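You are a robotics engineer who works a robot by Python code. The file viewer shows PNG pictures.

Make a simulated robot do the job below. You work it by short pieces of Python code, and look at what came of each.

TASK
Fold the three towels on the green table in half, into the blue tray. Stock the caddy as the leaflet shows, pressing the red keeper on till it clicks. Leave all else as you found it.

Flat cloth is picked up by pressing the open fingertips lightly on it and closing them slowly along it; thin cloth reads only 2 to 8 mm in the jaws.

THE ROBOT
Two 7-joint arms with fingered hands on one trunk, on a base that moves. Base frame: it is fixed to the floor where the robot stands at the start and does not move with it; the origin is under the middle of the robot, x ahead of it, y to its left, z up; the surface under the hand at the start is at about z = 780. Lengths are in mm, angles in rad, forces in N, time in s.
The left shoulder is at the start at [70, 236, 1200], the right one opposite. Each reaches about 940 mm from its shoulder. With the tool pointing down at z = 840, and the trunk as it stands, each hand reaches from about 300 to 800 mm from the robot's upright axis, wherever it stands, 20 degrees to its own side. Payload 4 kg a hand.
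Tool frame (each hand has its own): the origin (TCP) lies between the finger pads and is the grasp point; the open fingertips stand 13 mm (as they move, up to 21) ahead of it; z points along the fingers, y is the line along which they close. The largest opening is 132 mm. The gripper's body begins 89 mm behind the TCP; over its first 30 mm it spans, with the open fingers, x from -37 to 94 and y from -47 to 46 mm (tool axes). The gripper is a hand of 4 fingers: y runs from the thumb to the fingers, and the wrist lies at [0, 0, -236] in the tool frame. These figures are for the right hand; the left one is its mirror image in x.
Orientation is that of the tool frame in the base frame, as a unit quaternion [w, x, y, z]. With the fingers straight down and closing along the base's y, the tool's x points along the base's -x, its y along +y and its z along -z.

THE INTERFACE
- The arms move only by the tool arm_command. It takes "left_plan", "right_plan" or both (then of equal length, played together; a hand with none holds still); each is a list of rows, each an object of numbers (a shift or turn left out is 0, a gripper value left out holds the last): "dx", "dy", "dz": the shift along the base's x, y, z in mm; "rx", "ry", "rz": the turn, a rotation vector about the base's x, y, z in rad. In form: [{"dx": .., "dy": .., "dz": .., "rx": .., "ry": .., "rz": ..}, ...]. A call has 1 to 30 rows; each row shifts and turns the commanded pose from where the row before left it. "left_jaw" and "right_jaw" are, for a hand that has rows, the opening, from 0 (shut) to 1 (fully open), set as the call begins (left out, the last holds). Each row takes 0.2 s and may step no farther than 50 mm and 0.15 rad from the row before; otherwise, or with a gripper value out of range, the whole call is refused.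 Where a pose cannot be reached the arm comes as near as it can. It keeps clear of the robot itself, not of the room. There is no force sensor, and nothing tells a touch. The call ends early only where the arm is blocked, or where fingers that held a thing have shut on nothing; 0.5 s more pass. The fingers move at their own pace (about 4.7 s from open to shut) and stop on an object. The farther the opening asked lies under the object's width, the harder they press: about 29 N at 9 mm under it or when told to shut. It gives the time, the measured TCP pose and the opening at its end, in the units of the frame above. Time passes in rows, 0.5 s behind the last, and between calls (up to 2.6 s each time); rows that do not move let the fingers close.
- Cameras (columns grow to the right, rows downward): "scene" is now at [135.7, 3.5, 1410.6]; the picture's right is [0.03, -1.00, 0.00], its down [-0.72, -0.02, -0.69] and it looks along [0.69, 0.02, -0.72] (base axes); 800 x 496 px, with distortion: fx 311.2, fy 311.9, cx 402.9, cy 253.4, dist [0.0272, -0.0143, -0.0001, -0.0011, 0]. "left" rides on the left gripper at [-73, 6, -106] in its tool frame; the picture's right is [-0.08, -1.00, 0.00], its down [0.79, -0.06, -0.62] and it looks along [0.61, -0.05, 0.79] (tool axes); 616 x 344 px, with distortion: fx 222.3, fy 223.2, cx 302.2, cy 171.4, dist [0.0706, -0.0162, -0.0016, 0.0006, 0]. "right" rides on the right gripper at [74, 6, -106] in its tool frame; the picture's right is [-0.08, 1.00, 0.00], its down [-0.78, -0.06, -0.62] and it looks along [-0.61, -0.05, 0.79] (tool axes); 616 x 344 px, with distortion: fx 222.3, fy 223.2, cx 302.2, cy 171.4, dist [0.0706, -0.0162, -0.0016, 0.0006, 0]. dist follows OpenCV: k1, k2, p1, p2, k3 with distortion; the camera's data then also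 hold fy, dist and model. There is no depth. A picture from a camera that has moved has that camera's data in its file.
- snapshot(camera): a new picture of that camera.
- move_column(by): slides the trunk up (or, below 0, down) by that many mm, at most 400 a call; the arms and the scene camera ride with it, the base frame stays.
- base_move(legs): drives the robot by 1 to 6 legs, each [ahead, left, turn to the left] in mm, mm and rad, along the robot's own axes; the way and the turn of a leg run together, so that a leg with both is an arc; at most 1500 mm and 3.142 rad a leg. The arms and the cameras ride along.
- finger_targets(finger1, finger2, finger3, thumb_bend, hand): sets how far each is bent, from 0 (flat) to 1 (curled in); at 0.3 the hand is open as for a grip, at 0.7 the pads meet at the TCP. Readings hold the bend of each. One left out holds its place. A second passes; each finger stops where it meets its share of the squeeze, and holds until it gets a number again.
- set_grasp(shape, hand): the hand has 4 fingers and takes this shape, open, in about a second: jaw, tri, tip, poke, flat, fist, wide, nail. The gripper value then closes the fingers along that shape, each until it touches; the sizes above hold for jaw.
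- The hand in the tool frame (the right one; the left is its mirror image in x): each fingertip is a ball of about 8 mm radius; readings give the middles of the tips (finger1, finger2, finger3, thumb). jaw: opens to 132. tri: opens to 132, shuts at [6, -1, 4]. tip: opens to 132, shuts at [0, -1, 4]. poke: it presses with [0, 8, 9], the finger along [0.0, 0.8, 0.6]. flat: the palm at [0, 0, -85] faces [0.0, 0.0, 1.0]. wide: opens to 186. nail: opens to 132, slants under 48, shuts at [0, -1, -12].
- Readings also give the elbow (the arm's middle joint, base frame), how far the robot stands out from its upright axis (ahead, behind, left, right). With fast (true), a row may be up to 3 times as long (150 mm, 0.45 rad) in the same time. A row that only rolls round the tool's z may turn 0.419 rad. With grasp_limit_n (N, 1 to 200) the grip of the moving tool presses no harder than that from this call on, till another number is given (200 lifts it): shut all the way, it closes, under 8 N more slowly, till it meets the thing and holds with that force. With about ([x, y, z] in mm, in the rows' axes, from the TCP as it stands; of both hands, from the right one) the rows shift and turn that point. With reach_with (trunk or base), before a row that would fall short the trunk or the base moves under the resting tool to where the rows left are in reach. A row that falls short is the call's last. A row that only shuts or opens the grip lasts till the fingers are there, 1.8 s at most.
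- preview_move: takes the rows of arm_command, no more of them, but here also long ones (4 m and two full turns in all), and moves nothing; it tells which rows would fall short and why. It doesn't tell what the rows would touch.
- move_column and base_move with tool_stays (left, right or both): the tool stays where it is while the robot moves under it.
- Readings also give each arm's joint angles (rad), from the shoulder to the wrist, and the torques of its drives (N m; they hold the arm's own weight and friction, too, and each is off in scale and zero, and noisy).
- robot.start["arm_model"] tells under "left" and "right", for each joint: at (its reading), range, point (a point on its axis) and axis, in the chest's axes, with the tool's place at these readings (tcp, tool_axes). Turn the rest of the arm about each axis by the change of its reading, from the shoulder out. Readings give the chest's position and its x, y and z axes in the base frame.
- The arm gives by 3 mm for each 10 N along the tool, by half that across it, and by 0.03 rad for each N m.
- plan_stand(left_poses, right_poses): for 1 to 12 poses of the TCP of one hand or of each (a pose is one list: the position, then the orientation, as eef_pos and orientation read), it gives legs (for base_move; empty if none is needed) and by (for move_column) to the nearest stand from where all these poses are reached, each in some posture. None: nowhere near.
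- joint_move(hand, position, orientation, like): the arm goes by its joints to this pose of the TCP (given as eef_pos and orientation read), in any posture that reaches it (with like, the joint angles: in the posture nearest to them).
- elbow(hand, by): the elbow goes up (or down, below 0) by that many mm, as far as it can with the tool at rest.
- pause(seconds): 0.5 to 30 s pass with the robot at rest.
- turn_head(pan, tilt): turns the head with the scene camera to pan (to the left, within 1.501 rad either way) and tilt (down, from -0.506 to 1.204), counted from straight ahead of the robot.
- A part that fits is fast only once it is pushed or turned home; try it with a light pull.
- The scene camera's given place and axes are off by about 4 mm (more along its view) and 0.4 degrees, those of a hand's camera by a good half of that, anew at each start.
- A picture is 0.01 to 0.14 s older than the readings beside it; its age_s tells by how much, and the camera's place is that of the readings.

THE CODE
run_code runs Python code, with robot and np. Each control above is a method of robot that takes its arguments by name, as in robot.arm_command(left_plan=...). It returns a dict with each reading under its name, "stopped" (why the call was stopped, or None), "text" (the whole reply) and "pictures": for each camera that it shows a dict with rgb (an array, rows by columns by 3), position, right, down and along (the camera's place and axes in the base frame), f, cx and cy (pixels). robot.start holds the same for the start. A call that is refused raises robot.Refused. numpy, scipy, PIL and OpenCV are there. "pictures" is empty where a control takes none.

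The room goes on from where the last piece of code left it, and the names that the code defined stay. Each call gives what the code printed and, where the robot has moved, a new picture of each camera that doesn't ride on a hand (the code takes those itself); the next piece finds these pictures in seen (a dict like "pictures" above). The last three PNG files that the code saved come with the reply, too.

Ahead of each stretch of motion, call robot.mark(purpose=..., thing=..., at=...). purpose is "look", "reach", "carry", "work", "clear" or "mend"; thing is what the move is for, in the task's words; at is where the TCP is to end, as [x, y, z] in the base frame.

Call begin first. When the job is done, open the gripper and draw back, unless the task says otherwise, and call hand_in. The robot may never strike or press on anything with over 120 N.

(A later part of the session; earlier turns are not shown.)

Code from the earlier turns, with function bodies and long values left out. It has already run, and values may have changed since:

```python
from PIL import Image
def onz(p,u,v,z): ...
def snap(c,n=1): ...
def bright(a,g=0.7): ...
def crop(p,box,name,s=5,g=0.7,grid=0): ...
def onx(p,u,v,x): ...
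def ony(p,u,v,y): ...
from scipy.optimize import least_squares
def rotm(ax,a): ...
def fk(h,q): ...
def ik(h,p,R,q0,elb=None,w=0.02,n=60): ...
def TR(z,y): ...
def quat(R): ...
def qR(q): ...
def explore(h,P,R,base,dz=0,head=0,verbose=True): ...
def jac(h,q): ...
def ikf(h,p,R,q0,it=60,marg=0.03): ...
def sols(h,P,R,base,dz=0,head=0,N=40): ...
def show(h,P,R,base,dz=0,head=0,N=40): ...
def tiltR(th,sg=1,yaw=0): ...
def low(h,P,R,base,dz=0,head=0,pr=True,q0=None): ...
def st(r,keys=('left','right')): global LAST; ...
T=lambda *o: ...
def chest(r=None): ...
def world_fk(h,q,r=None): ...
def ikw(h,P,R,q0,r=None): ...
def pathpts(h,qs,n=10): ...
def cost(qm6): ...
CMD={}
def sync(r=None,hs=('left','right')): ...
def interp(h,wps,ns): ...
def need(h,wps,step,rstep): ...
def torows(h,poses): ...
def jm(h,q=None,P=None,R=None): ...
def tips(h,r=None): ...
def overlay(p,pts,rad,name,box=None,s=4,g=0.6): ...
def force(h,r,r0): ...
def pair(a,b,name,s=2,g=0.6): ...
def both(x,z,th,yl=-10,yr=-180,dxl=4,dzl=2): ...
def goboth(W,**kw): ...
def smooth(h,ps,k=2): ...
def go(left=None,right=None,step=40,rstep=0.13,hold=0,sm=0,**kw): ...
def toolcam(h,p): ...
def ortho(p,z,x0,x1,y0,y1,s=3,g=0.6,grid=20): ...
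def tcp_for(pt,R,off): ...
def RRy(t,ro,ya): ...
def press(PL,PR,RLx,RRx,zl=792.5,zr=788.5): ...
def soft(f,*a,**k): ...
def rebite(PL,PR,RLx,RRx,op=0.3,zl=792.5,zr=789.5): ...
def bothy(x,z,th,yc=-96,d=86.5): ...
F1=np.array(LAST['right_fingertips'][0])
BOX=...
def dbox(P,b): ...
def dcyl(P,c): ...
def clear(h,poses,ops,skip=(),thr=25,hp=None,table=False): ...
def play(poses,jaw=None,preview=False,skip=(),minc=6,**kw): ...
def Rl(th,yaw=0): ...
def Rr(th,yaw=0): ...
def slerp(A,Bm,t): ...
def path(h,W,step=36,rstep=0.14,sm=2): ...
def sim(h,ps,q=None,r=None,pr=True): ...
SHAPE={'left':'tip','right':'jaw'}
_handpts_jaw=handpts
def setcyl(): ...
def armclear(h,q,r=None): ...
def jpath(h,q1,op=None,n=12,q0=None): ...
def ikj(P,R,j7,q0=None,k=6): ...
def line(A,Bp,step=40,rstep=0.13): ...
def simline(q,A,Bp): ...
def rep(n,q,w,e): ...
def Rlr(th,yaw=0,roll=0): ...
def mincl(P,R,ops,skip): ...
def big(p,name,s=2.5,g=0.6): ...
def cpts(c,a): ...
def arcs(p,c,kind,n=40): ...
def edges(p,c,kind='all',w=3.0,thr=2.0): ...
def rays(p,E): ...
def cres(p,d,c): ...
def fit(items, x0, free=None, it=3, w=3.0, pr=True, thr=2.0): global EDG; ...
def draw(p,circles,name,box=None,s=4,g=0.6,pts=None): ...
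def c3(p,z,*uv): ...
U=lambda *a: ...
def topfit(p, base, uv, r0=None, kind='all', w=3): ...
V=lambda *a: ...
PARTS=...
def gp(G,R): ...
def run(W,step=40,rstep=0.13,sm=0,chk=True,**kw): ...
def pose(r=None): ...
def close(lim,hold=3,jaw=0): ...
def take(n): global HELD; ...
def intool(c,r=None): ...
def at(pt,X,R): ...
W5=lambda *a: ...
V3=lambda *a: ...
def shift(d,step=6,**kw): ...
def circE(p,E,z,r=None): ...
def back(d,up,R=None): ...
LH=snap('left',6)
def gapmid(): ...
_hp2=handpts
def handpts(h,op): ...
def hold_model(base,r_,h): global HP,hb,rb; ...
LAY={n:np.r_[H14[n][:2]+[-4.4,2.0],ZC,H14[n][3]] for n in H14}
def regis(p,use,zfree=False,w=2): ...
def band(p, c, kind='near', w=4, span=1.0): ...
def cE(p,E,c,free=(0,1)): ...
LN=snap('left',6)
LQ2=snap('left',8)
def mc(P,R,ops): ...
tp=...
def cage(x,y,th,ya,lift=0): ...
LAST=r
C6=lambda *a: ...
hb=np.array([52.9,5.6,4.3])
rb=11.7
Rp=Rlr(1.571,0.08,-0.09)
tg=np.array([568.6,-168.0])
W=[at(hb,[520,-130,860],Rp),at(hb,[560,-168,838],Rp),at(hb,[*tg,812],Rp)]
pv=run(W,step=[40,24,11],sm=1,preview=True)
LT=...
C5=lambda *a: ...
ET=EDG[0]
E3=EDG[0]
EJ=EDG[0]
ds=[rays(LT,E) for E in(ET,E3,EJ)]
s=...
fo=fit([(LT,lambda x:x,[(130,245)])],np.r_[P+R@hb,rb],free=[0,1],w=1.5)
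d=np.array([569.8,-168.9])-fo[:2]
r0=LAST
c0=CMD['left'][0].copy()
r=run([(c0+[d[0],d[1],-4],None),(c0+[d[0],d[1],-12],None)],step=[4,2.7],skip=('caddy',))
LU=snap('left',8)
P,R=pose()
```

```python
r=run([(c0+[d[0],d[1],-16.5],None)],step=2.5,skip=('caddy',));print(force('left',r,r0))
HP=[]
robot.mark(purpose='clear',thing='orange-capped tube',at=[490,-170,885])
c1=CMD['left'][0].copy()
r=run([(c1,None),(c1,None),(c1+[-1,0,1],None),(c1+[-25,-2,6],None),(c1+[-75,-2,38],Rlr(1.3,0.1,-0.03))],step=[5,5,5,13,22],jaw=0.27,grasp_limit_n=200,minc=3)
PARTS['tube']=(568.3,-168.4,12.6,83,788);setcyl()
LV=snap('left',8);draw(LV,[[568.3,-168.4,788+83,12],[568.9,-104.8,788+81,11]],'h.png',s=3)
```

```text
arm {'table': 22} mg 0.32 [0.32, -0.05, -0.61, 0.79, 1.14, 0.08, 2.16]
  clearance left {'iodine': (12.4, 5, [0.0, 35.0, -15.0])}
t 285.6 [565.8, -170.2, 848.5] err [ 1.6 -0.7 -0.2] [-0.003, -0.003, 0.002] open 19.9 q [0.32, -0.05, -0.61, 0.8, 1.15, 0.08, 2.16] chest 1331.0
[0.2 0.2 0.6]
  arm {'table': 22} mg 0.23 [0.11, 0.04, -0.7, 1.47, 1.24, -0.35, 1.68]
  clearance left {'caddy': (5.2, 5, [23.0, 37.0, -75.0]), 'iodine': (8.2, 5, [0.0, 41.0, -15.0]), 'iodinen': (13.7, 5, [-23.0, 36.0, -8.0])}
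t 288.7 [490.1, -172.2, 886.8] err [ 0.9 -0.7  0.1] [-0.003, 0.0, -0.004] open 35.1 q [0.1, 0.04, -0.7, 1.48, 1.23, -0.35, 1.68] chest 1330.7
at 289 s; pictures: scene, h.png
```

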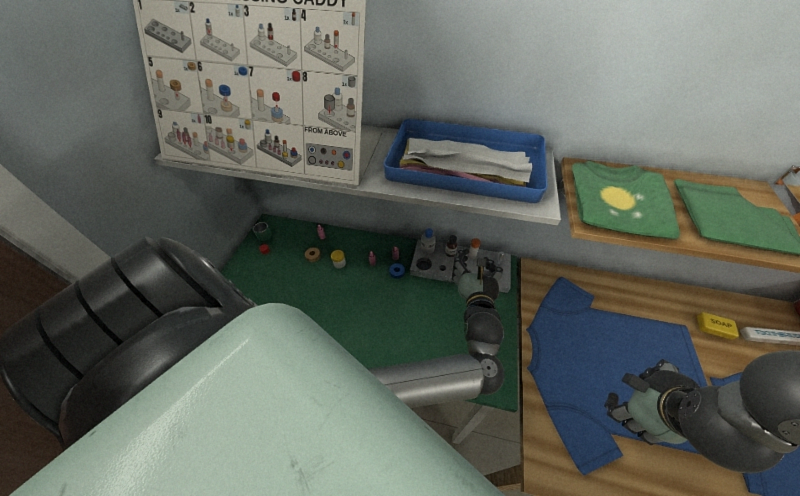

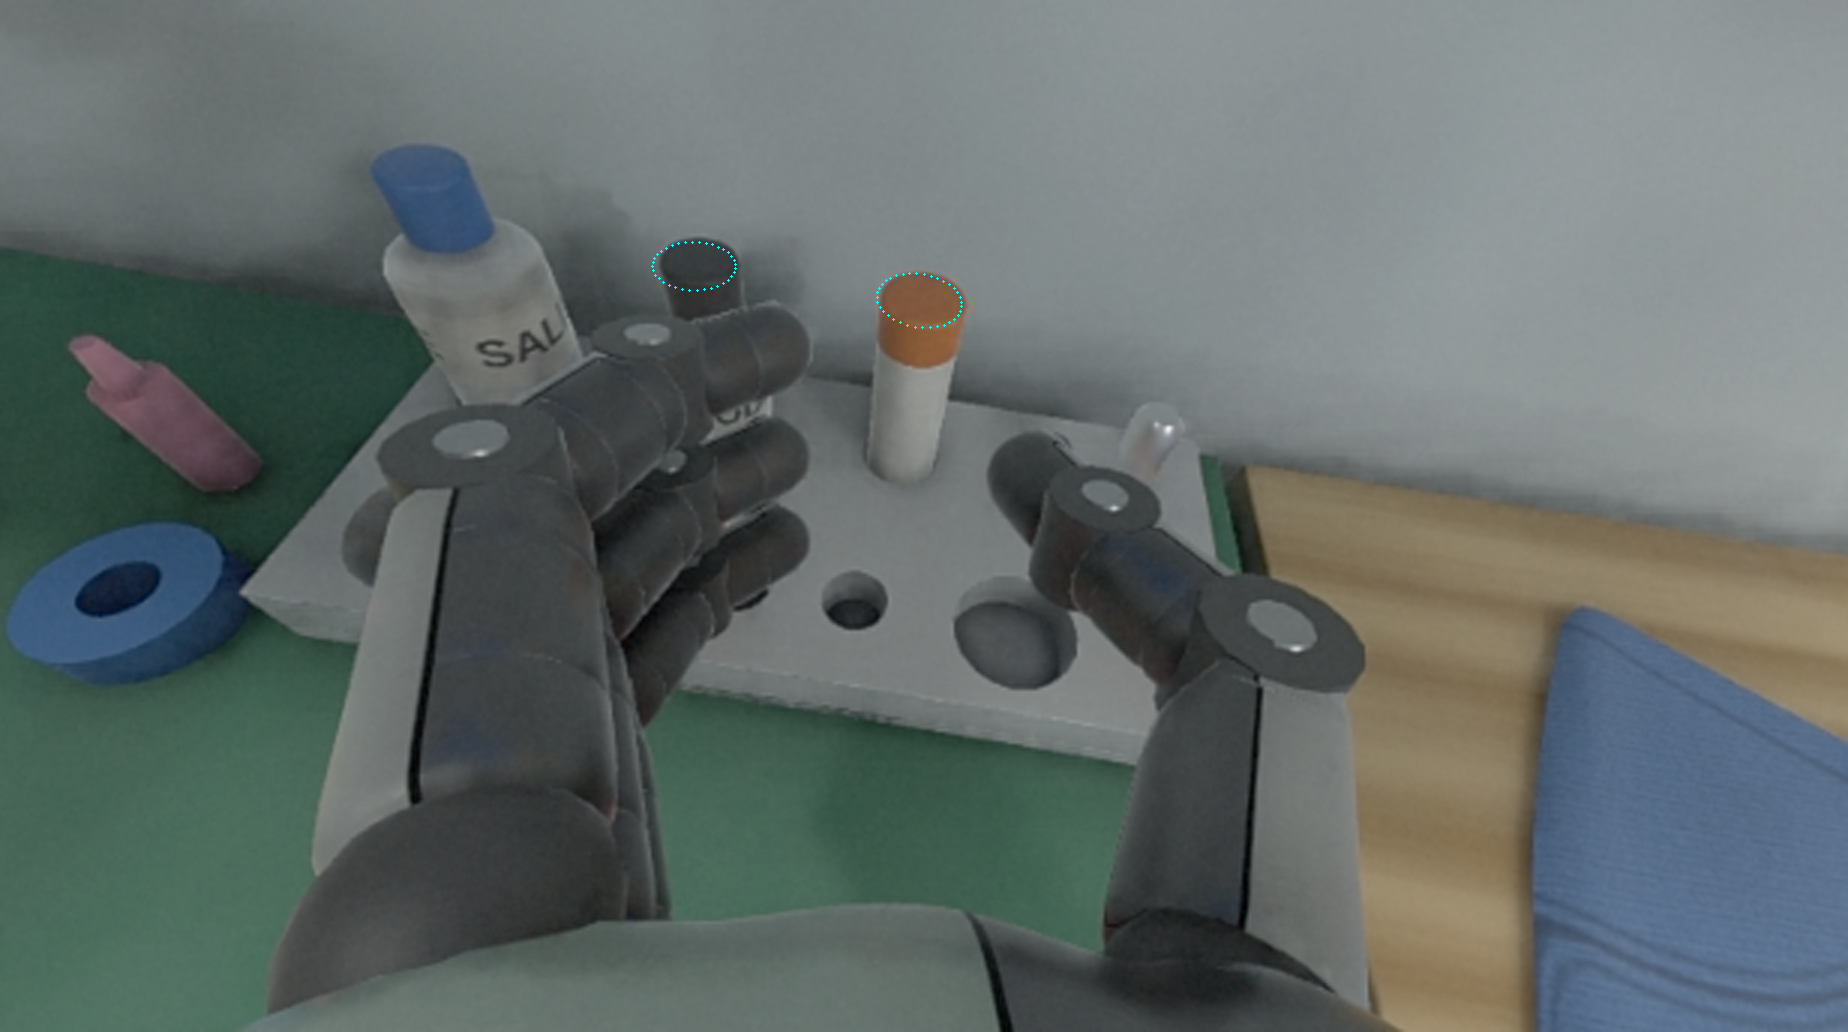

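```python
a=draw(LN,[],None,(415,155,485,205),10,g=0.8);b_=draw(LH,[],None,(495,205,590,255),10,g=0.8);c_=draw(LV,[],None,(360,125,405,175),10,g=0.8)
Image.fromarray(np.hstack([a,b_,c_])).save('c1.png')
print('top',T((LN,470.3,174.3),(LH,576.5,226),(LV,386.3,138.3)))
print('base',onz(LN,433.5,188,805),onz(LH,514,230,805))
```

```text
top ([561.0, -245.6, 849.9], [[-0.2, 0.1], [-1.0, 0.2], [0.5, -0.6]])
base [ 562.  -245.7  805. ] [ 562.4 -246.9  805. ]
at 289 s; pictures: none, as the robot has not moved
```

View /tmp/c1.png

```text
The path /tmp/c1.png does not exist. Please provide a valid path.
```

```python
cs=lambda x,y,h:[[x,y,805,7.5],[x,y,h-2,7.5],[x,y,h,6]]
a=draw(LN,cs(564,-246,847),None,(415,155,485,205),10,g=0.8);b_=draw(LH,cs(564,-246,847),None,(495,205,590,255),10,g=0.8);c_=draw(LV,cs(564,-246,847),None,(360,125,405,175),10,g=0.8)
Image.fromarray(np.hstack([a,b_,c_])).save('post.png')
```

```text
at 289 s; pictures: none, as the robot has not moved
```

```python
a=draw(LN,cs(564,-246,847),None,(415,155,485,205),9,g=0.8);b_=draw(LH,cs(564,-246,847),None,(495,205,590,255),9,g=0.8);c_=draw(LV,cs(564,-246,847),None,(360,125,405,175),9,g=0.8)
Image.fromarray(np.hstack([a,b_,c_])).save('c1.png')
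```

```text
at 289 s; pictures: c1.png
```

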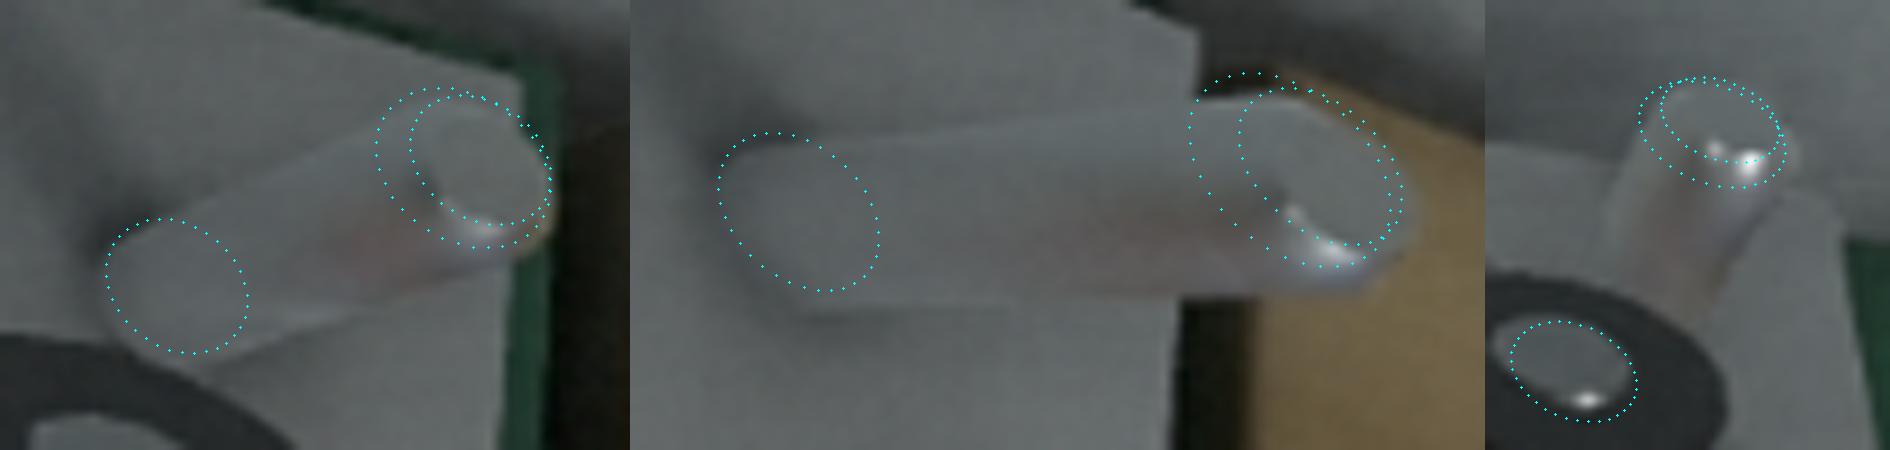

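```python
def ft(**kw):
    global LAST
    r=robot.finger_targets(hand='left',**kw);LAST=r;print('t',r['clock'],'open',r['left_opening'],r['left_bend'],r['left_fingertips'],r['stopped']);return r
robot.mark(purpose='reach',thing='tan tape roll',at=[482,299,796])
r=ft(finger1=0.5,finger2=0.51,finger3=0.0,thumb_bend=0.51)
def handpts(h,op):
    if h!='left' or SHAPE[h]!='pinch': H=_hp2(h,op)
    else:
        H=_handpts_jaw(h,op).copy();H[0:9]=_handpts_jaw(h,F1)[0:9]
        ch=[np.array(a,float) for a in((103,-13),(88,-34),(64,-58),(30,-90))];rr=[8,9.5,11,13];j=18
        for k in range(3):
            for t in(0,.33,.66): p=ch[k]*(1-t)+ch[k+1]*t;H[j]=[23.8,p[0],p[1],rr[k]*(1-t)+rr[k+1]*t];j+=1
    return np.vstack([H,HP]) if len(HP) and h=='left' else H
SHAPE['left']='pinch';F1=62
PARTS['post']=(562.3,-246.5,7.5,46,805);PARTS['tan']=(484.3,298.5,22,17);setcyl();BOX['caddy']=([478,-284,770],[604,1,807])
for ya in(-0.3,-0.15,0,0.15,0.3):
    R=Rlr(0.66,ya,0.015)
    print(ya,'pick',mincl(gp([484.3,298.5,793.5],R)[0],R,[44,60],('tan',)),'put',mincl(gp([562.3,-246.5,820],R)[0],R,[44,56],('post','caddy')),'high',mincl(gp([562.3,-246.5,866],R)[0],R,[44],('post',)))
```

```text
t 289.9 open 69.8 [0.5, 0.51, 0.25, 0.51] [[-23.4, 40.3, 5.1], [-0.2, 39.3, 5.1], [23.1, 79.2, -1.0], [0.0, -40.6, 3.0]] None
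-0.3 pick jar:22 put tube:1 high tube:6
-0.15 pick jar:15 put tube:3 high tube:13
0 pick jar:8 put tube:6 high br4:14
0.15 pick jar:2 put tube:7 high shel:9
0.3 pick jar:-0 put tube:11 high shel:-1
at 290 s; pictures: scene
```

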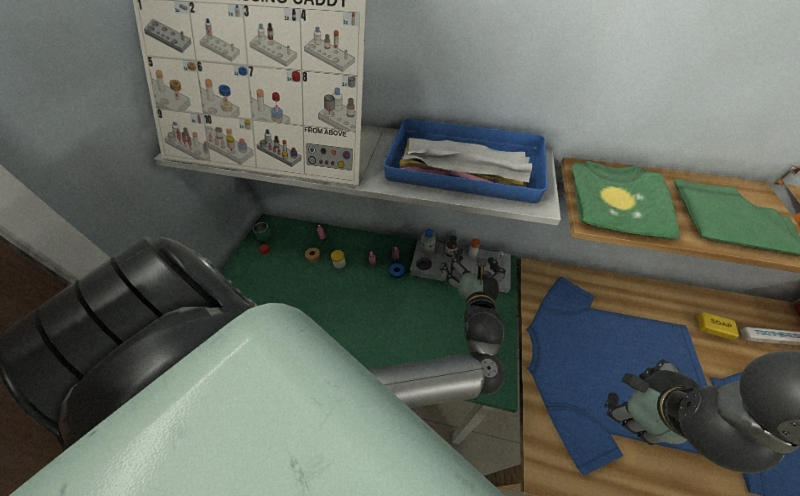

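```python
Rg=Rlr(0.7,-0.15,0.025)
W=[gp([465,-20,885],Rlr(1.05,0.05,0)),gp([465,262,870],Rlr(0.75,-0.1,0.02)),gp([482,298,830],Rg),gp([484.3,298.5,802],Rg)]
r=run(W,step=[44,44,24,13],sm=1,skip=('tan',),grasp_limit_n=6);print(r['left_fingertips'],r['left_bend'],r['left_elbow'])
LW=snap('left',8)
tp=fit([(LW,lambda x:x,'all')],[484.3,298.5,795.5,22],free=[0,1,3],w=3);th_=fit([(LW,lambda x:x,'all')],np.r_[tp[:3],8.5],free=[0,1,3],w=2)
draw(LW,[tp,th_],'h.png',s=3);print(gapmid(),tips('left'))
```

```text
arm {'handle': 23, 'post': -18, 'door': -20} mg 0.08 [-0.91, 1.06, 0.29, 1.69, -0.18, -0.31, 2.88]
Traceback (most recent call last):
  File "code155", line 3, in <module>
    r=run(W,step=[44,44,24,13],sm=1,skip=('tan',),grasp_limit_n=6);print(r['left_fingertips'],r['left_bend'],r['left_elbow'])
  File "code112", line 13, in run
    if ac and min(ac.values())<8 and chk and not kw.get('preview'): raise ValueError('arm too close')
                                                                    ^^^^^^^^^^^^^^^^^^^^^^^^^^^^^^^^^
ValueError: arm too close
at 290 s; pictures: none, as the robot has not moved
```

```python
Pm,Rm=gp([462,295,850],Rlr(0.72,-0.15,0.025))
for j2 in(0.3,0.42):
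    qm=ikj(Pm,Rm,j2,k=1);print(qm.round(2));jpath('left',qm,op=62,n=10)
    q1,w,e=simline(qm,(Pm,Rm),gp([484.3,298.5,794],Rg));rep('pick',q1,w,e)
    Rp=Rlr(0.7,0.05,0.025);q2,w,e=simline(q1,gp([484.3,298.5,794],Rg),gp([500,-200,866],Rp));rep('way',q2,w,e)
    q3,w,e=simline(q2,gp([500,-200,866],Rp),gp([562,-246,866],Rp));rep('post',q3,w,e)
```

```text
[-0.4  0.3  0.9  1.8 -1.  -0.7  2.2]
0.0 [ 488. -171.  890.] elb [ 71.  59. 988.] {} {}
0.1 [ 517. -147.  868.] elb [ 63.  77. 986.] {'caddy': 27.1, 'iodine': 30.4, 'iodinen': 28.4, 'tube': 27.5} {}
0.2 [ 540. -114.  849.] elb [ 56.  97. 984.] {'caddy': 6.5, 'saline': 14.2, 'salinen': 24.1, 'iodine': 14.1, 'iodinen': 18.2, 'tube': 5.7} {}
0.3 [557. -75. 834.] elb [ 47. 117. 985.] {'back': 40.0, 'caddy': 4.0, 'vC': 13.1, 'vCn': 18.2, 'blue': 21.8, 'saline': -24.0, 'salinen': -16.2, 'iodine': -11.2, 'iodinen': -4.2, 'tube': 31.5} {}
0.4 [566. -30. 825.] elb [ 38. 137. 986.] {'back': 28.2, 'caddy': 3.5, 'vC': -12.7, 'vCn': -7.6, 'blue': 13.7, 'saline': 8.0, 'salinen': 18.1, 'iodine': 8.0, 'iodinen': 15.0} {}
0.5 [569.  19. 819.] elb [ 29. 158. 989.] {'back': 24.0, 'caddy': 7.1, 'vB': 11.4, 'vBn': 16.5, 'vC': 5.0, 'vCn': 7.7, 'blue': 25.4, 'saline': -16.6, 'salinen': -6.5} {}
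0.6 [563.  72. 818.] elb [ 19. 179. 994.] {'back': 28.0, 'caddy': 24.8, 'vB': -3.7, 'vBn': -5.4, 'vC': 13.5, 'vCn': 14.9, 'saline': 36.2} {}
0.7 [549. 127. 821.] elb [   9.  199. 1000.] {'vB': 30.5, 'vBn': 23.3, 'vC': 13.3, 'vCn': 13.6, 'jar': -1.3} {}
0.8 [527. 183. 828.] elb [  -2.  219. 1008.] {'vA': 33.8, 'vAn': 38.9, 'vB': 15.5, 'vBn': 8.8, 'tan': 8.1, 'jar': 21.5} {}
0.9 [497. 239. 839.] elb [ -13.  239. 1017.] {'vA': 39.7, 'vAn': 37.2, 'tan': 29.8, 'jar': 8.2} {}
1.0 [459. 295. 854.] elb [ -24.  257. 1028.] {'jar': 32.0} {}
  pick        [-0.35, 0.32, 0.86, 1.61, -0.81, -0.62, 2.08] mg 0.58 e 0 elb [  -1.  249. 1021.] rel [ -25.  365. -310.] {}
  way         [0.45, 0.23, -0.9, 1.5, 1.22, -1.36, 1.72] mg 0.24 e 0 elb [ 193.   64. 1030.] rel [ 233.  291. -300.] {}
  post        [0.53, 0.05, -0.68, 1.22, 0.91, -1.21, 1.81] mg 0.42 e 0 elb [ 193.   -1. 1043.] rel [ 263.  233. -287.] {'shelf': 24, 'shelf2': 18, 'br3': 41, 'br4': 20, 'bw4': 42}
[-0.6  0.4  0.8  1.8 -0.8 -0.6  2.4]
0.0 [ 488. -171.  890.] elb [ 71.  59. 988.] {} {}
0.1 [ 511. -140.  863.] elb [ 61.  83. 985.] {'caddy': 22.6, 'iodine': 33.4, 'iodinen': 32.3, 'tube': 30.4} {}
0.2 [ 529. -103.  840.] elb [ 50. 108. 984.] {'caddy': -1.9, 'blue': 23.5, 'saline': 11.4, 'salinen': 21.5, 'iodine': 26.3, 'iodinen': 33.3, 'tube': 20.7} {}
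0.3 [542. -60. 822.] elb [ 39. 134. 986.] {'caddy': -0.3, 'vC': 3.4, 'vCn': 8.5, 'blue': -1.2, 'saline': -7.5, 'salinen': 2.6, 'iodine': -1.9, 'iodinen': 5.1} {}
0.4 [548. -12. 810.] elb [ 28. 159. 989.] {'caddy': -2.2, 'vB': 23.2, 'vBn': 28.3, 'vC': -3.3, 'vCn': -2.5, 'blue': -2.1, 'saline': -3.3, 'salinen': 6.8, 'iodine': 30.1, 'iodinen': 37.1} {}
0.5 [549.  38. 804.] elb [ 17. 185. 996.] {'caddy': -8.5, 'vB': -13.7, 'vBn': -8.6, 'vC': 12.2, 'vCn': 17.3, 'blue': 20.9, 'saline': 7.7, 'salinen': 17.8} {}
0.6 [543.  90. 804.] elb [   6.  210. 1004.] {'caddy': 34.9, 'vB': 7.6, 'vBn': 8.4, 'vC': -10.4, 'vCn': -5.3, 'blue': 22.7, 'jar': 16.6} {}
0.7 [530. 142. 809.] elb [  -5.  235. 1015.] {'vB': 5.5, 'vBn': 8.7, 'vC': 27.3, 'vCn': 32.4, 'tan': 31.4, 'jar': -18.3} {}
0.8 [512. 194. 819.] elb [ -15.  259. 1028.] {'vB': 15.7, 'vBn': 17.4, 'tan': -3.3, 'jar': 18.0} {}
0.9 [488. 245. 834.] elb [ -25.  281. 1043.] {'tan': 24.0, 'jar': 2.4} {}
1.0 [459. 295. 854.] elb [ -34.  303. 1060.] {'jar': 32.0} {'handle': 31}
  pick        [-0.47, 0.44, 0.73, 1.62, -0.71, -0.53, 2.23] mg 0.64 e 0 elb [  -7.  293. 1048.] rel [ -50.  401. -283.] {'handle': 36}
  way         [0.49, 0.35, -1.0, 1.56, 0.96, -1.44, 2.07] mg 0.51 e 0 elb [ 217.   94. 1044.] rel [ 240.  328. -287.] {}
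  post        [0.55, 0.14, -0.78, 1.26, 0.75, -1.29, 2.05] mg 0.54 e 0 elb [ 211.   23. 1048.] rel [ 268.  262. -282.] {'shelf': 24, 'shelf2': 18, 'br3': 41, 'br4': 20, 'bw4': 42}
at 290 s; pictures: none, as the robot has not moved
```

```python
Amid=gp([435,50,882],Rlr(0.9,-0.05,0.01))
q0,w,e=simline(np.array(LAST['left_joint angles']),CMD['left'],Amid);rep('mid',q0,w,e)
Pm,Rm=gp([466,298,850],Rlr(0.72,-0.15,0.025))
qm=ikj(Pm,Rm,0.32,k=1);jpath('left',qm,op=62,n=8,q0=q0)
```

```text
mid         [-0.46, 0.72, -0.33, 2.18, 0.69, -0.94, 2.09] mg 0.26 e 0 elb [  40.  331. 1079.] rel [ -25.  457. -252.] {'handle': 20}
0.0 [431.  49. 885.] elb [  40.  331. 1079.] {} {'handle': 20}
0.12 [469.  61. 896.] elb [  35.  322. 1071.] {} {'handle': 23}
0.25 [500.  82. 904.] elb [  29.  314. 1064.] {} {'handle': 28}
0.38 [522. 111. 906.] elb [  22.  306. 1057.] {} {'handle': 34}
0.5 [534. 146. 904.] elb [  15.  298. 1051.] {} {'handle': 40}
0.62 [535. 186. 896.] elb [   7.  290. 1045.] {} {}
0.75 [523. 226. 885.] elb [  -1.  281. 1040.] {} {}
0.88 [499. 265. 870.] elb [ -11.  272. 1035.] {'jar': 34.3} {}
1.0 [463. 298. 854.] elb [ -21.  263. 1031.] {'jar': 33.0} {}
at 290 s; pictures: none, as the robot has not moved
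```

```python
Amid=gp([425,-25,885],Rlr(0.95,-0.05,0.01))
q0,w,e=simline(np.array(LAST['left_joint angles']),CMD['left'],Amid);rep('mid',q0,w,e)
jpath('left',qm,op=62,n=8,q0=q0)
```

```text
mid         [-0.27, 0.47, -0.54, 2.12, 1.06, -0.86, 1.63] mg 0.25 e 0 elb [  33.  245. 1019.] rel [   8.  377. -312.] {}
0.0 [421. -26. 888.] elb [  33.  245. 1019.] {} {}
0.12 [466.  -8. 899.] elb [  29.  245. 1019.] {} {}
0.25 [502.  19. 905.] elb [  25.  247. 1019.] {} {}
0.38 [528.  54. 904.] elb [  20.  249. 1020.] {} {}
0.5 [543.  97. 899.] elb [  14.  251. 1022.] {} {}
0.62 [544. 145. 889.] elb [   7.  254. 1023.] {} {}
0.75 [532. 197. 877.] elb [  -1.  257. 1026.] {} {}
0.88 [505. 249. 864.] elb [ -11.  260. 1028.] {'jar': 29.6} {}
1.0 [463. 298. 854.] elb [ -21.  263. 1031.] {'jar': 33.0} {}
at 290 s; pictures: none, as the robot has not moved
```

```python
r=run([Amid],step=42,grasp_limit_n=6);print(r['left_fingertips'],r['left_bend'],r['left_elbow'])
r=jm('left',qm,Pm,Rm)
LW=snap('left',6)
tp=fit([(LW,lambda x:x,'all')],[484.3,298.5,795.5,22],free=[0,1,3],w=3)
r=run([gp([*tp[:2]-[0.5,0],815],Rg),gp([*tp[:2]-[1,0],799],Rg)],step=[20,9],skip=('tan',));print(r['left_fingertips'],r['left_bend'])
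LX=snap('left',8)
tp=fit([(LX,lambda x:x,'all')],tp,free=[0,1,3],w=3);th_=fit([(LX,lambda x:x,'all')],np.r_[tp[:3],8.5],free=[0,1,3],w=2)
draw(LX,[tp,th_],'h.png',s=3);print(gapmid(),tips('left'))
```

```text
t 291.3 [422.7, -26.2, 888.1] err [ 1.6 -0.6  0.4] [0.001, 0.005, -0.005] open 70.2 q [-0.28, 0.47, -0.53, 2.13, 1.05, -0.87, 1.63] chest 1331.2
[[-23.4, 40.3, 5.1], [-0.2, 39.3, 5.1], [23.2, 89.8, -5.1], [0.0, -40.6, 3.0]] [0.5, 0.51, 0.15, 0.51] [32.8, 246.0, 1019.0]
stopped None t 295.2 base [-152.0, -83.5, -0.48] chest [-147.0, -84.6, 1330.4] out [520.0, 290.0, 720.0, 480.0]
  left [463.0, 297.4, 853.8] [0.353, 0.074, 0.932, -0.015] open 70.2 elb [-22.2, 260.9, 1028.0] 
     q [-0.421, 0.307, 0.951, 1.81, -0.969, -0.646, 2.257] tq [-2.5, 11.16, 1.27, 6.88, 0.95, 0.55, 0.13]
[483.0, 300.6, 795.5, 22.0] n 40 med 0.08
t 296.2 [479.4, 300.6, 802.9] err [0.6 0.5 0.3] [-0.003, 0.002, -0.002] open 70.2 q [-0.37, 0.32, 0.87, 1.64, -0.84, -0.62, 2.11] chest 1330.4
[[-23.4, 40.3, 5.1], [-0.2, 39.3, 5.1], [23.0, 103.4, -13.4], [0.0, -40.6, 3.0]] [0.5, 0.51, 0.0, 0.51]
[483.5, 300.9, 795.5, 21.8] n 40 med 0.05
[483.5, 300.8, 795.5, 8.6] n 40 med 0.05
[482.5 301.  799.3] [[506.4 337.  814.9]
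 [488.8 339.  800. ]
 [469.1 406.9 800.6]
 [475.2 260.2 799.7]]
at 296 s; pictures: scene, h.png
```

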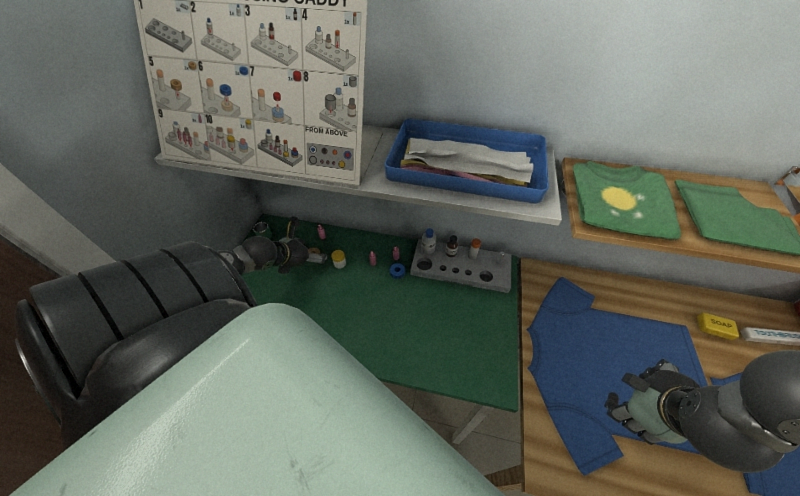

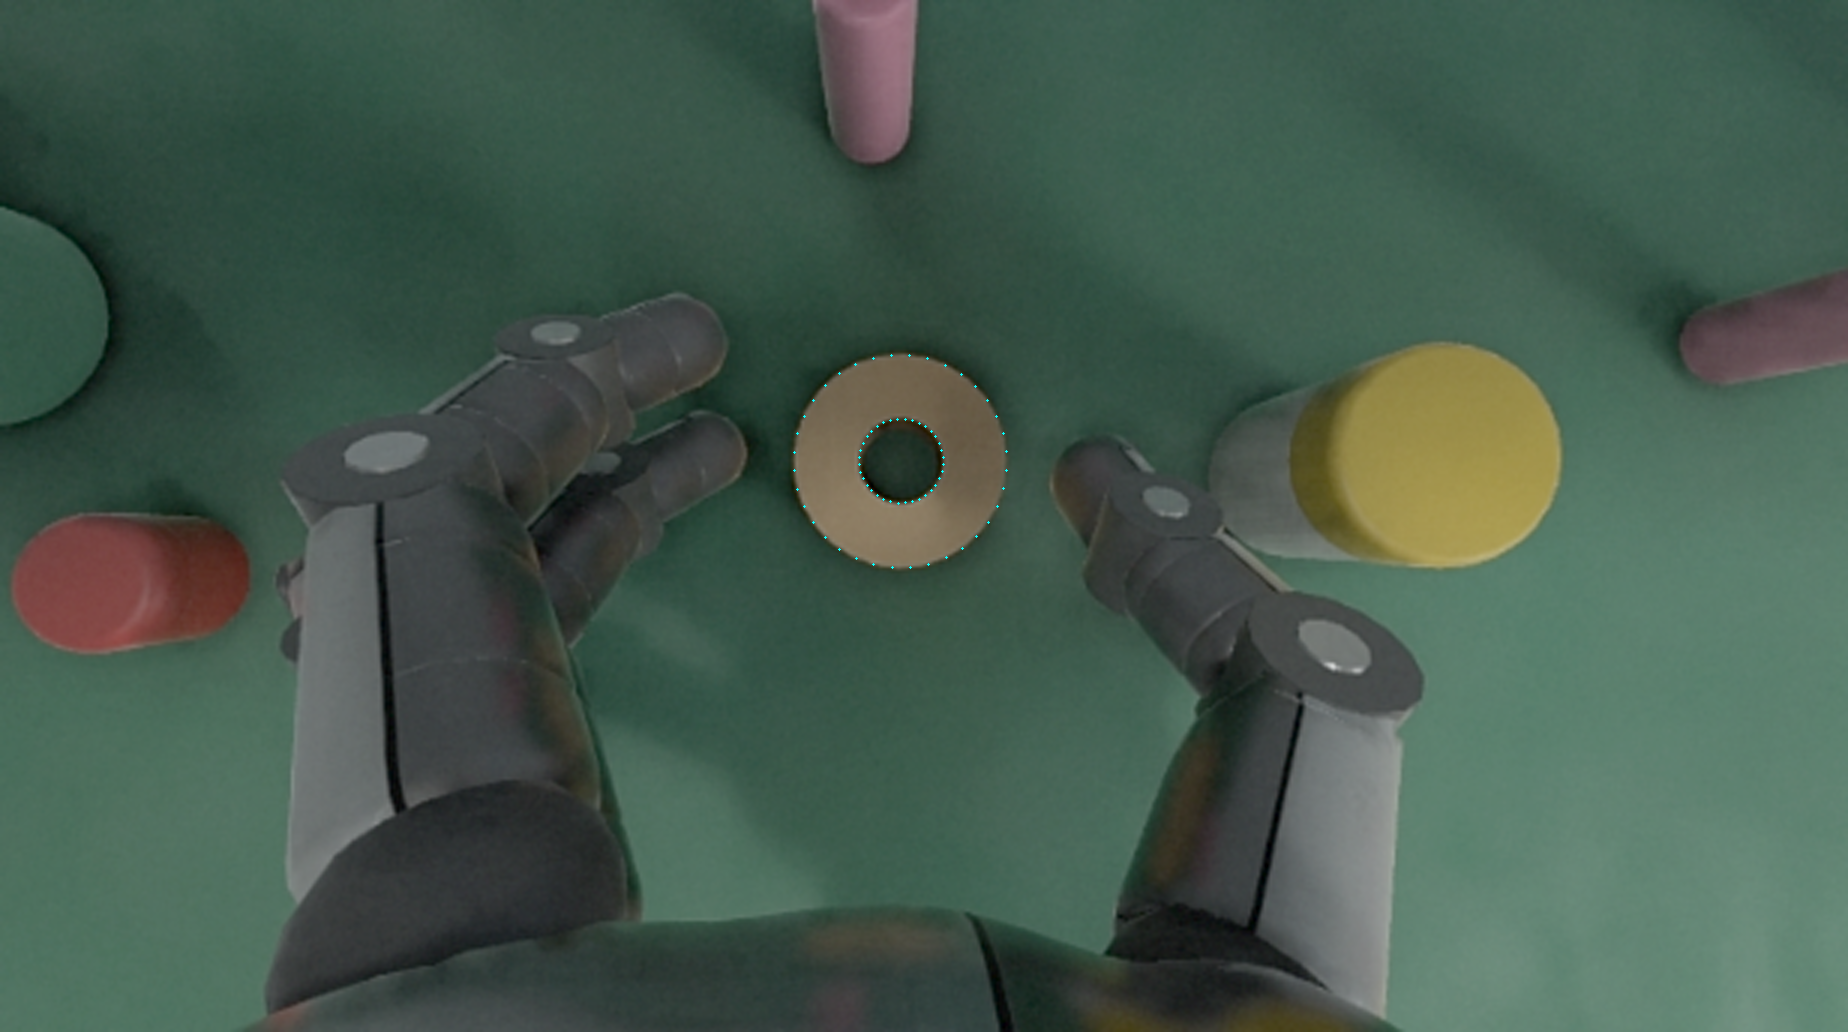

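```python
take('tan')
def fvec():
    f=CMD['left'][1][:,2].copy();f[2]=0;return f/np.linalg.norm(f)
r0=LAST
r=run([(CMD['left'][0]+1.7*fvec()+[0,0,-7.5],None)],step=2.6);print(force('left',r,r0),tips('left'))
LY=snap('left',6);tp2=fit([(LY,lambda x:x,'all')],tp,free=[0,1,3],w=3)
```

```text
t 297.1 [480.2, 299.4, 797.6] err [-0.3 -0.5  2.5] [-0.006, 0.002, -0.001] open 70.2 q [-0.36, 0.32, 0.87, 1.62, -0.82, -0.61, 2.09] chest 1330.7
[-3.2 -0.7  5.1] [[507.2 335.8 809.5]
 [489.5 337.8 794.6]
 [469.8 405.6 795. ]
 [476.  259.  794.5]]
[483.3, 300.9, 795.5, 21.8] n 40 med 0.04
at 297 s; pictures: scene
```

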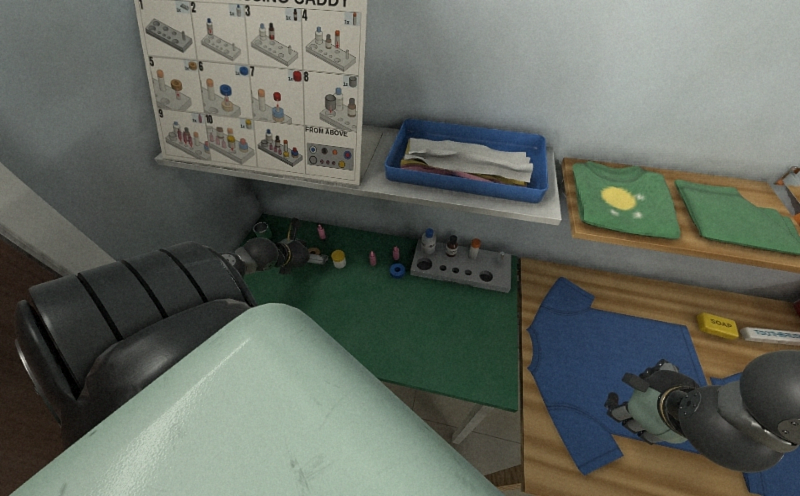

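```python
r=run([(CMD['left'][0]+[0.2,0.3,2.7],None)]);print(tips('left'))
r=ft(finger2=0.6,thumb_bend=0.6)
LY=snap('left',8);tp=fit([(LY,lambda x:x,'all')],tp,free=[0,1,3],w=3);print(intool(tp),gapmid())
draw(LY,[tp],'c1.png',(200,90,420,220),6)
```

```text
t 297.4 [480.3, 299.4, 797.6] err [-0.4 -0.8 -0.2] [-0.007, 0.004, -0.003] open 70.2 q [-0.36, 0.32, 0.87, 1.62, -0.83, -0.61, 2.09] chest 1330.6
[[507.4 335.8 809.4]
 [489.7 337.8 794.5]
 [470.2 405.7 794.9]
 [476.  259.  794.6]]
t 298.7 open 61.2 [0.5, 0.57, 0.0, 0.56] [[-23.4, 40.3, 5.1], [0.1, 29.7, 4.2], [23.0, 103.4, -13.4], [-0.5, -32.1, 3.1]] None
[483.4, 301.0, 795.5, 21.8] n 40 med 0.03
[-0.5  1.1  3.1] [484.  300.7 793.9]
at 299 s; pictures: scene, c1.png
```

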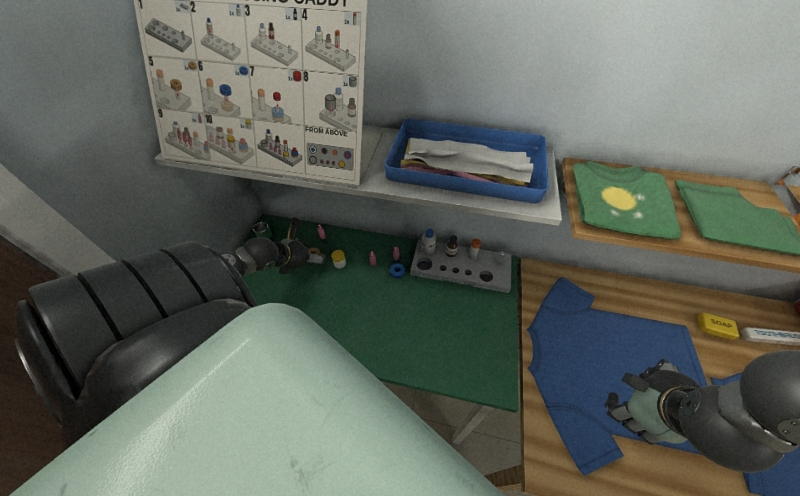

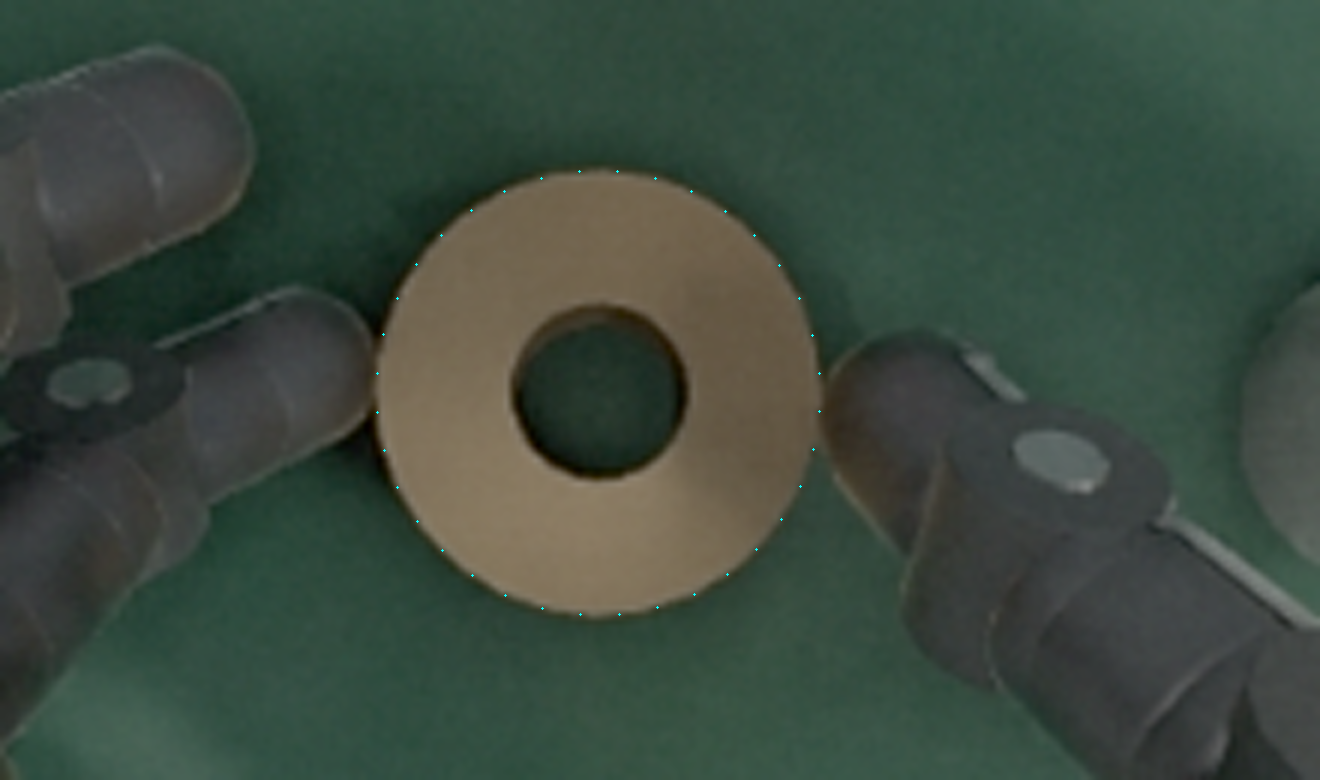

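```python
robot.mark(purpose='carry',thing='tan tape roll',at=[559,-247,822])
c0=CMD['left'][0].copy()
r=run([(c0,None),(c0,None),(c0+[0,0,7],None)],step=2.4);print(r['left_fingertips'],r['left_bend'])
LZ=snap('left',8);P,R=pose();hr=np.array([-0.5,1.1,3.1])
tp3=fit([(LZ,lambda x:x,'all')],np.r_[P+R@hr,21.8],free=[0,1,2],w=3);print(intool(tp3))
draw(LZ,[np.r_[P+R@hr,21.8]],'c1.png',(200,90,420,220),6)
```

```text
t 300.0 [481.3, 300.1, 804.7] err [ 0.6 -0.1 -0.1] [-0.002, 0.004, 0.001] open 59.3 q [-0.36, 0.32, 0.87, 1.64, -0.84, -0.62, 2.11] chest 1330.4
[[-23.4, 40.3, 5.1], [0.0, 27.3, 6.4], [23.0, 103.4, -13.4], [-0.1, -30.1, 2.9]] [0.5, 0.58, 0.0, 0.57]
[483.6, 300.6, 802.2, 21.8] n 38 med 0.06
[-0.1  0.8  3.3]
at 300 s; pictures: scene, c1.png
```

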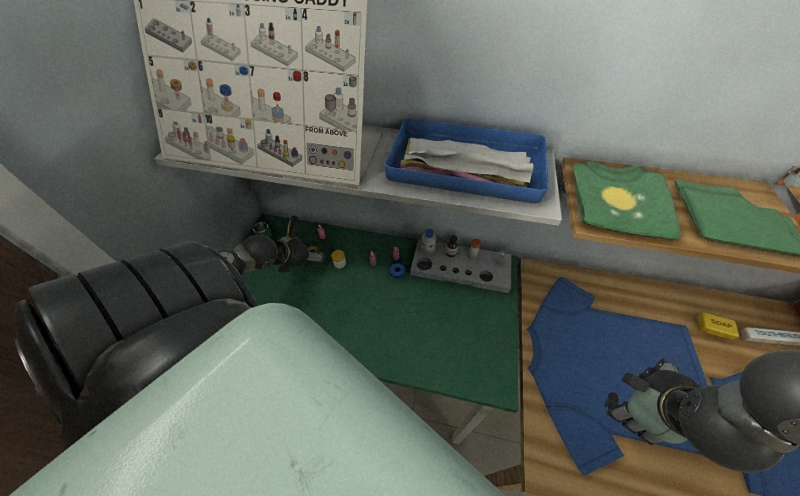

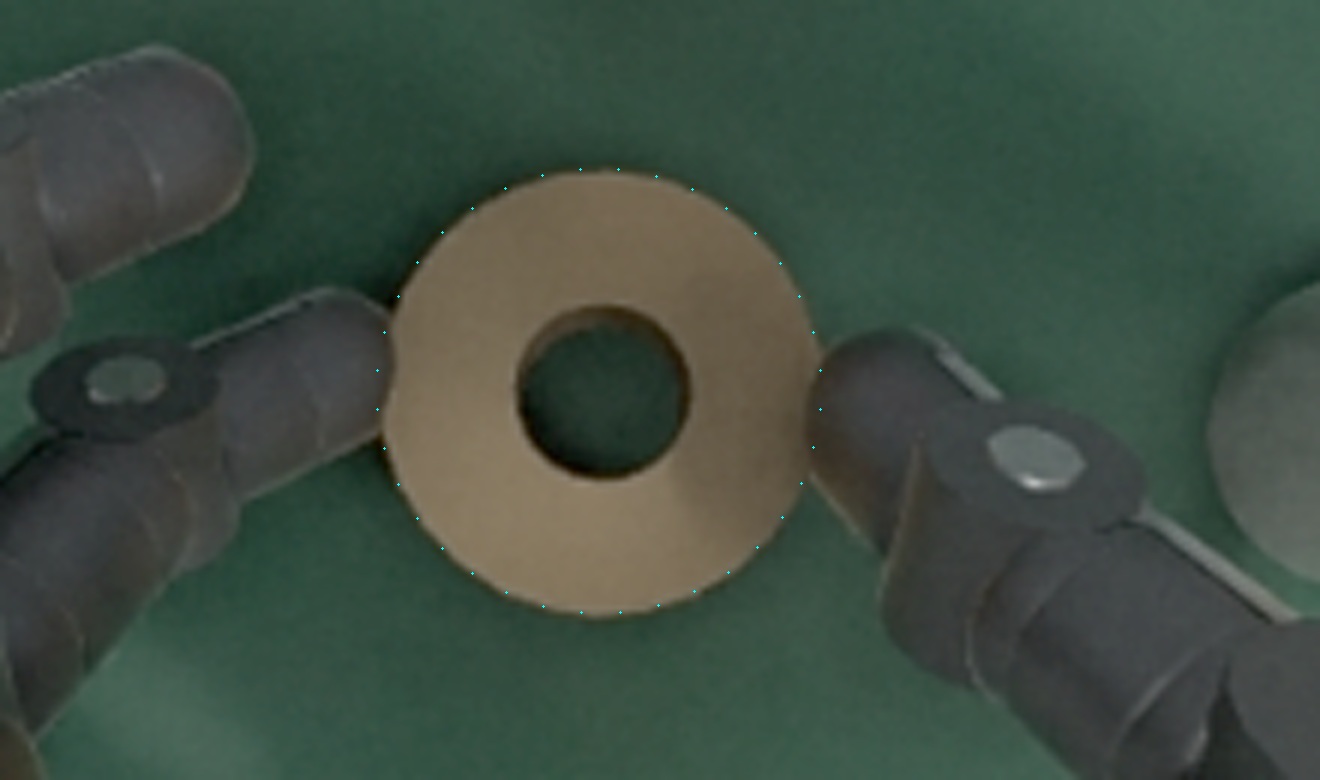

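```python
LZ=snap('left',20)
Image.fromarray(np.vstack([np.hstack([draw(p,[],None,bx,14,g=0.5) for bx in((235,130,295,178),(310,135,370,183))]) for p in(LY,LZ)])).save('c1.png')
SZ=snap('scene',10);crop(SZ,(270,225,350,285),'c2.png',12,g=0.5)
```

```text
at 300 s; pictures: c1.png, c2.png
```

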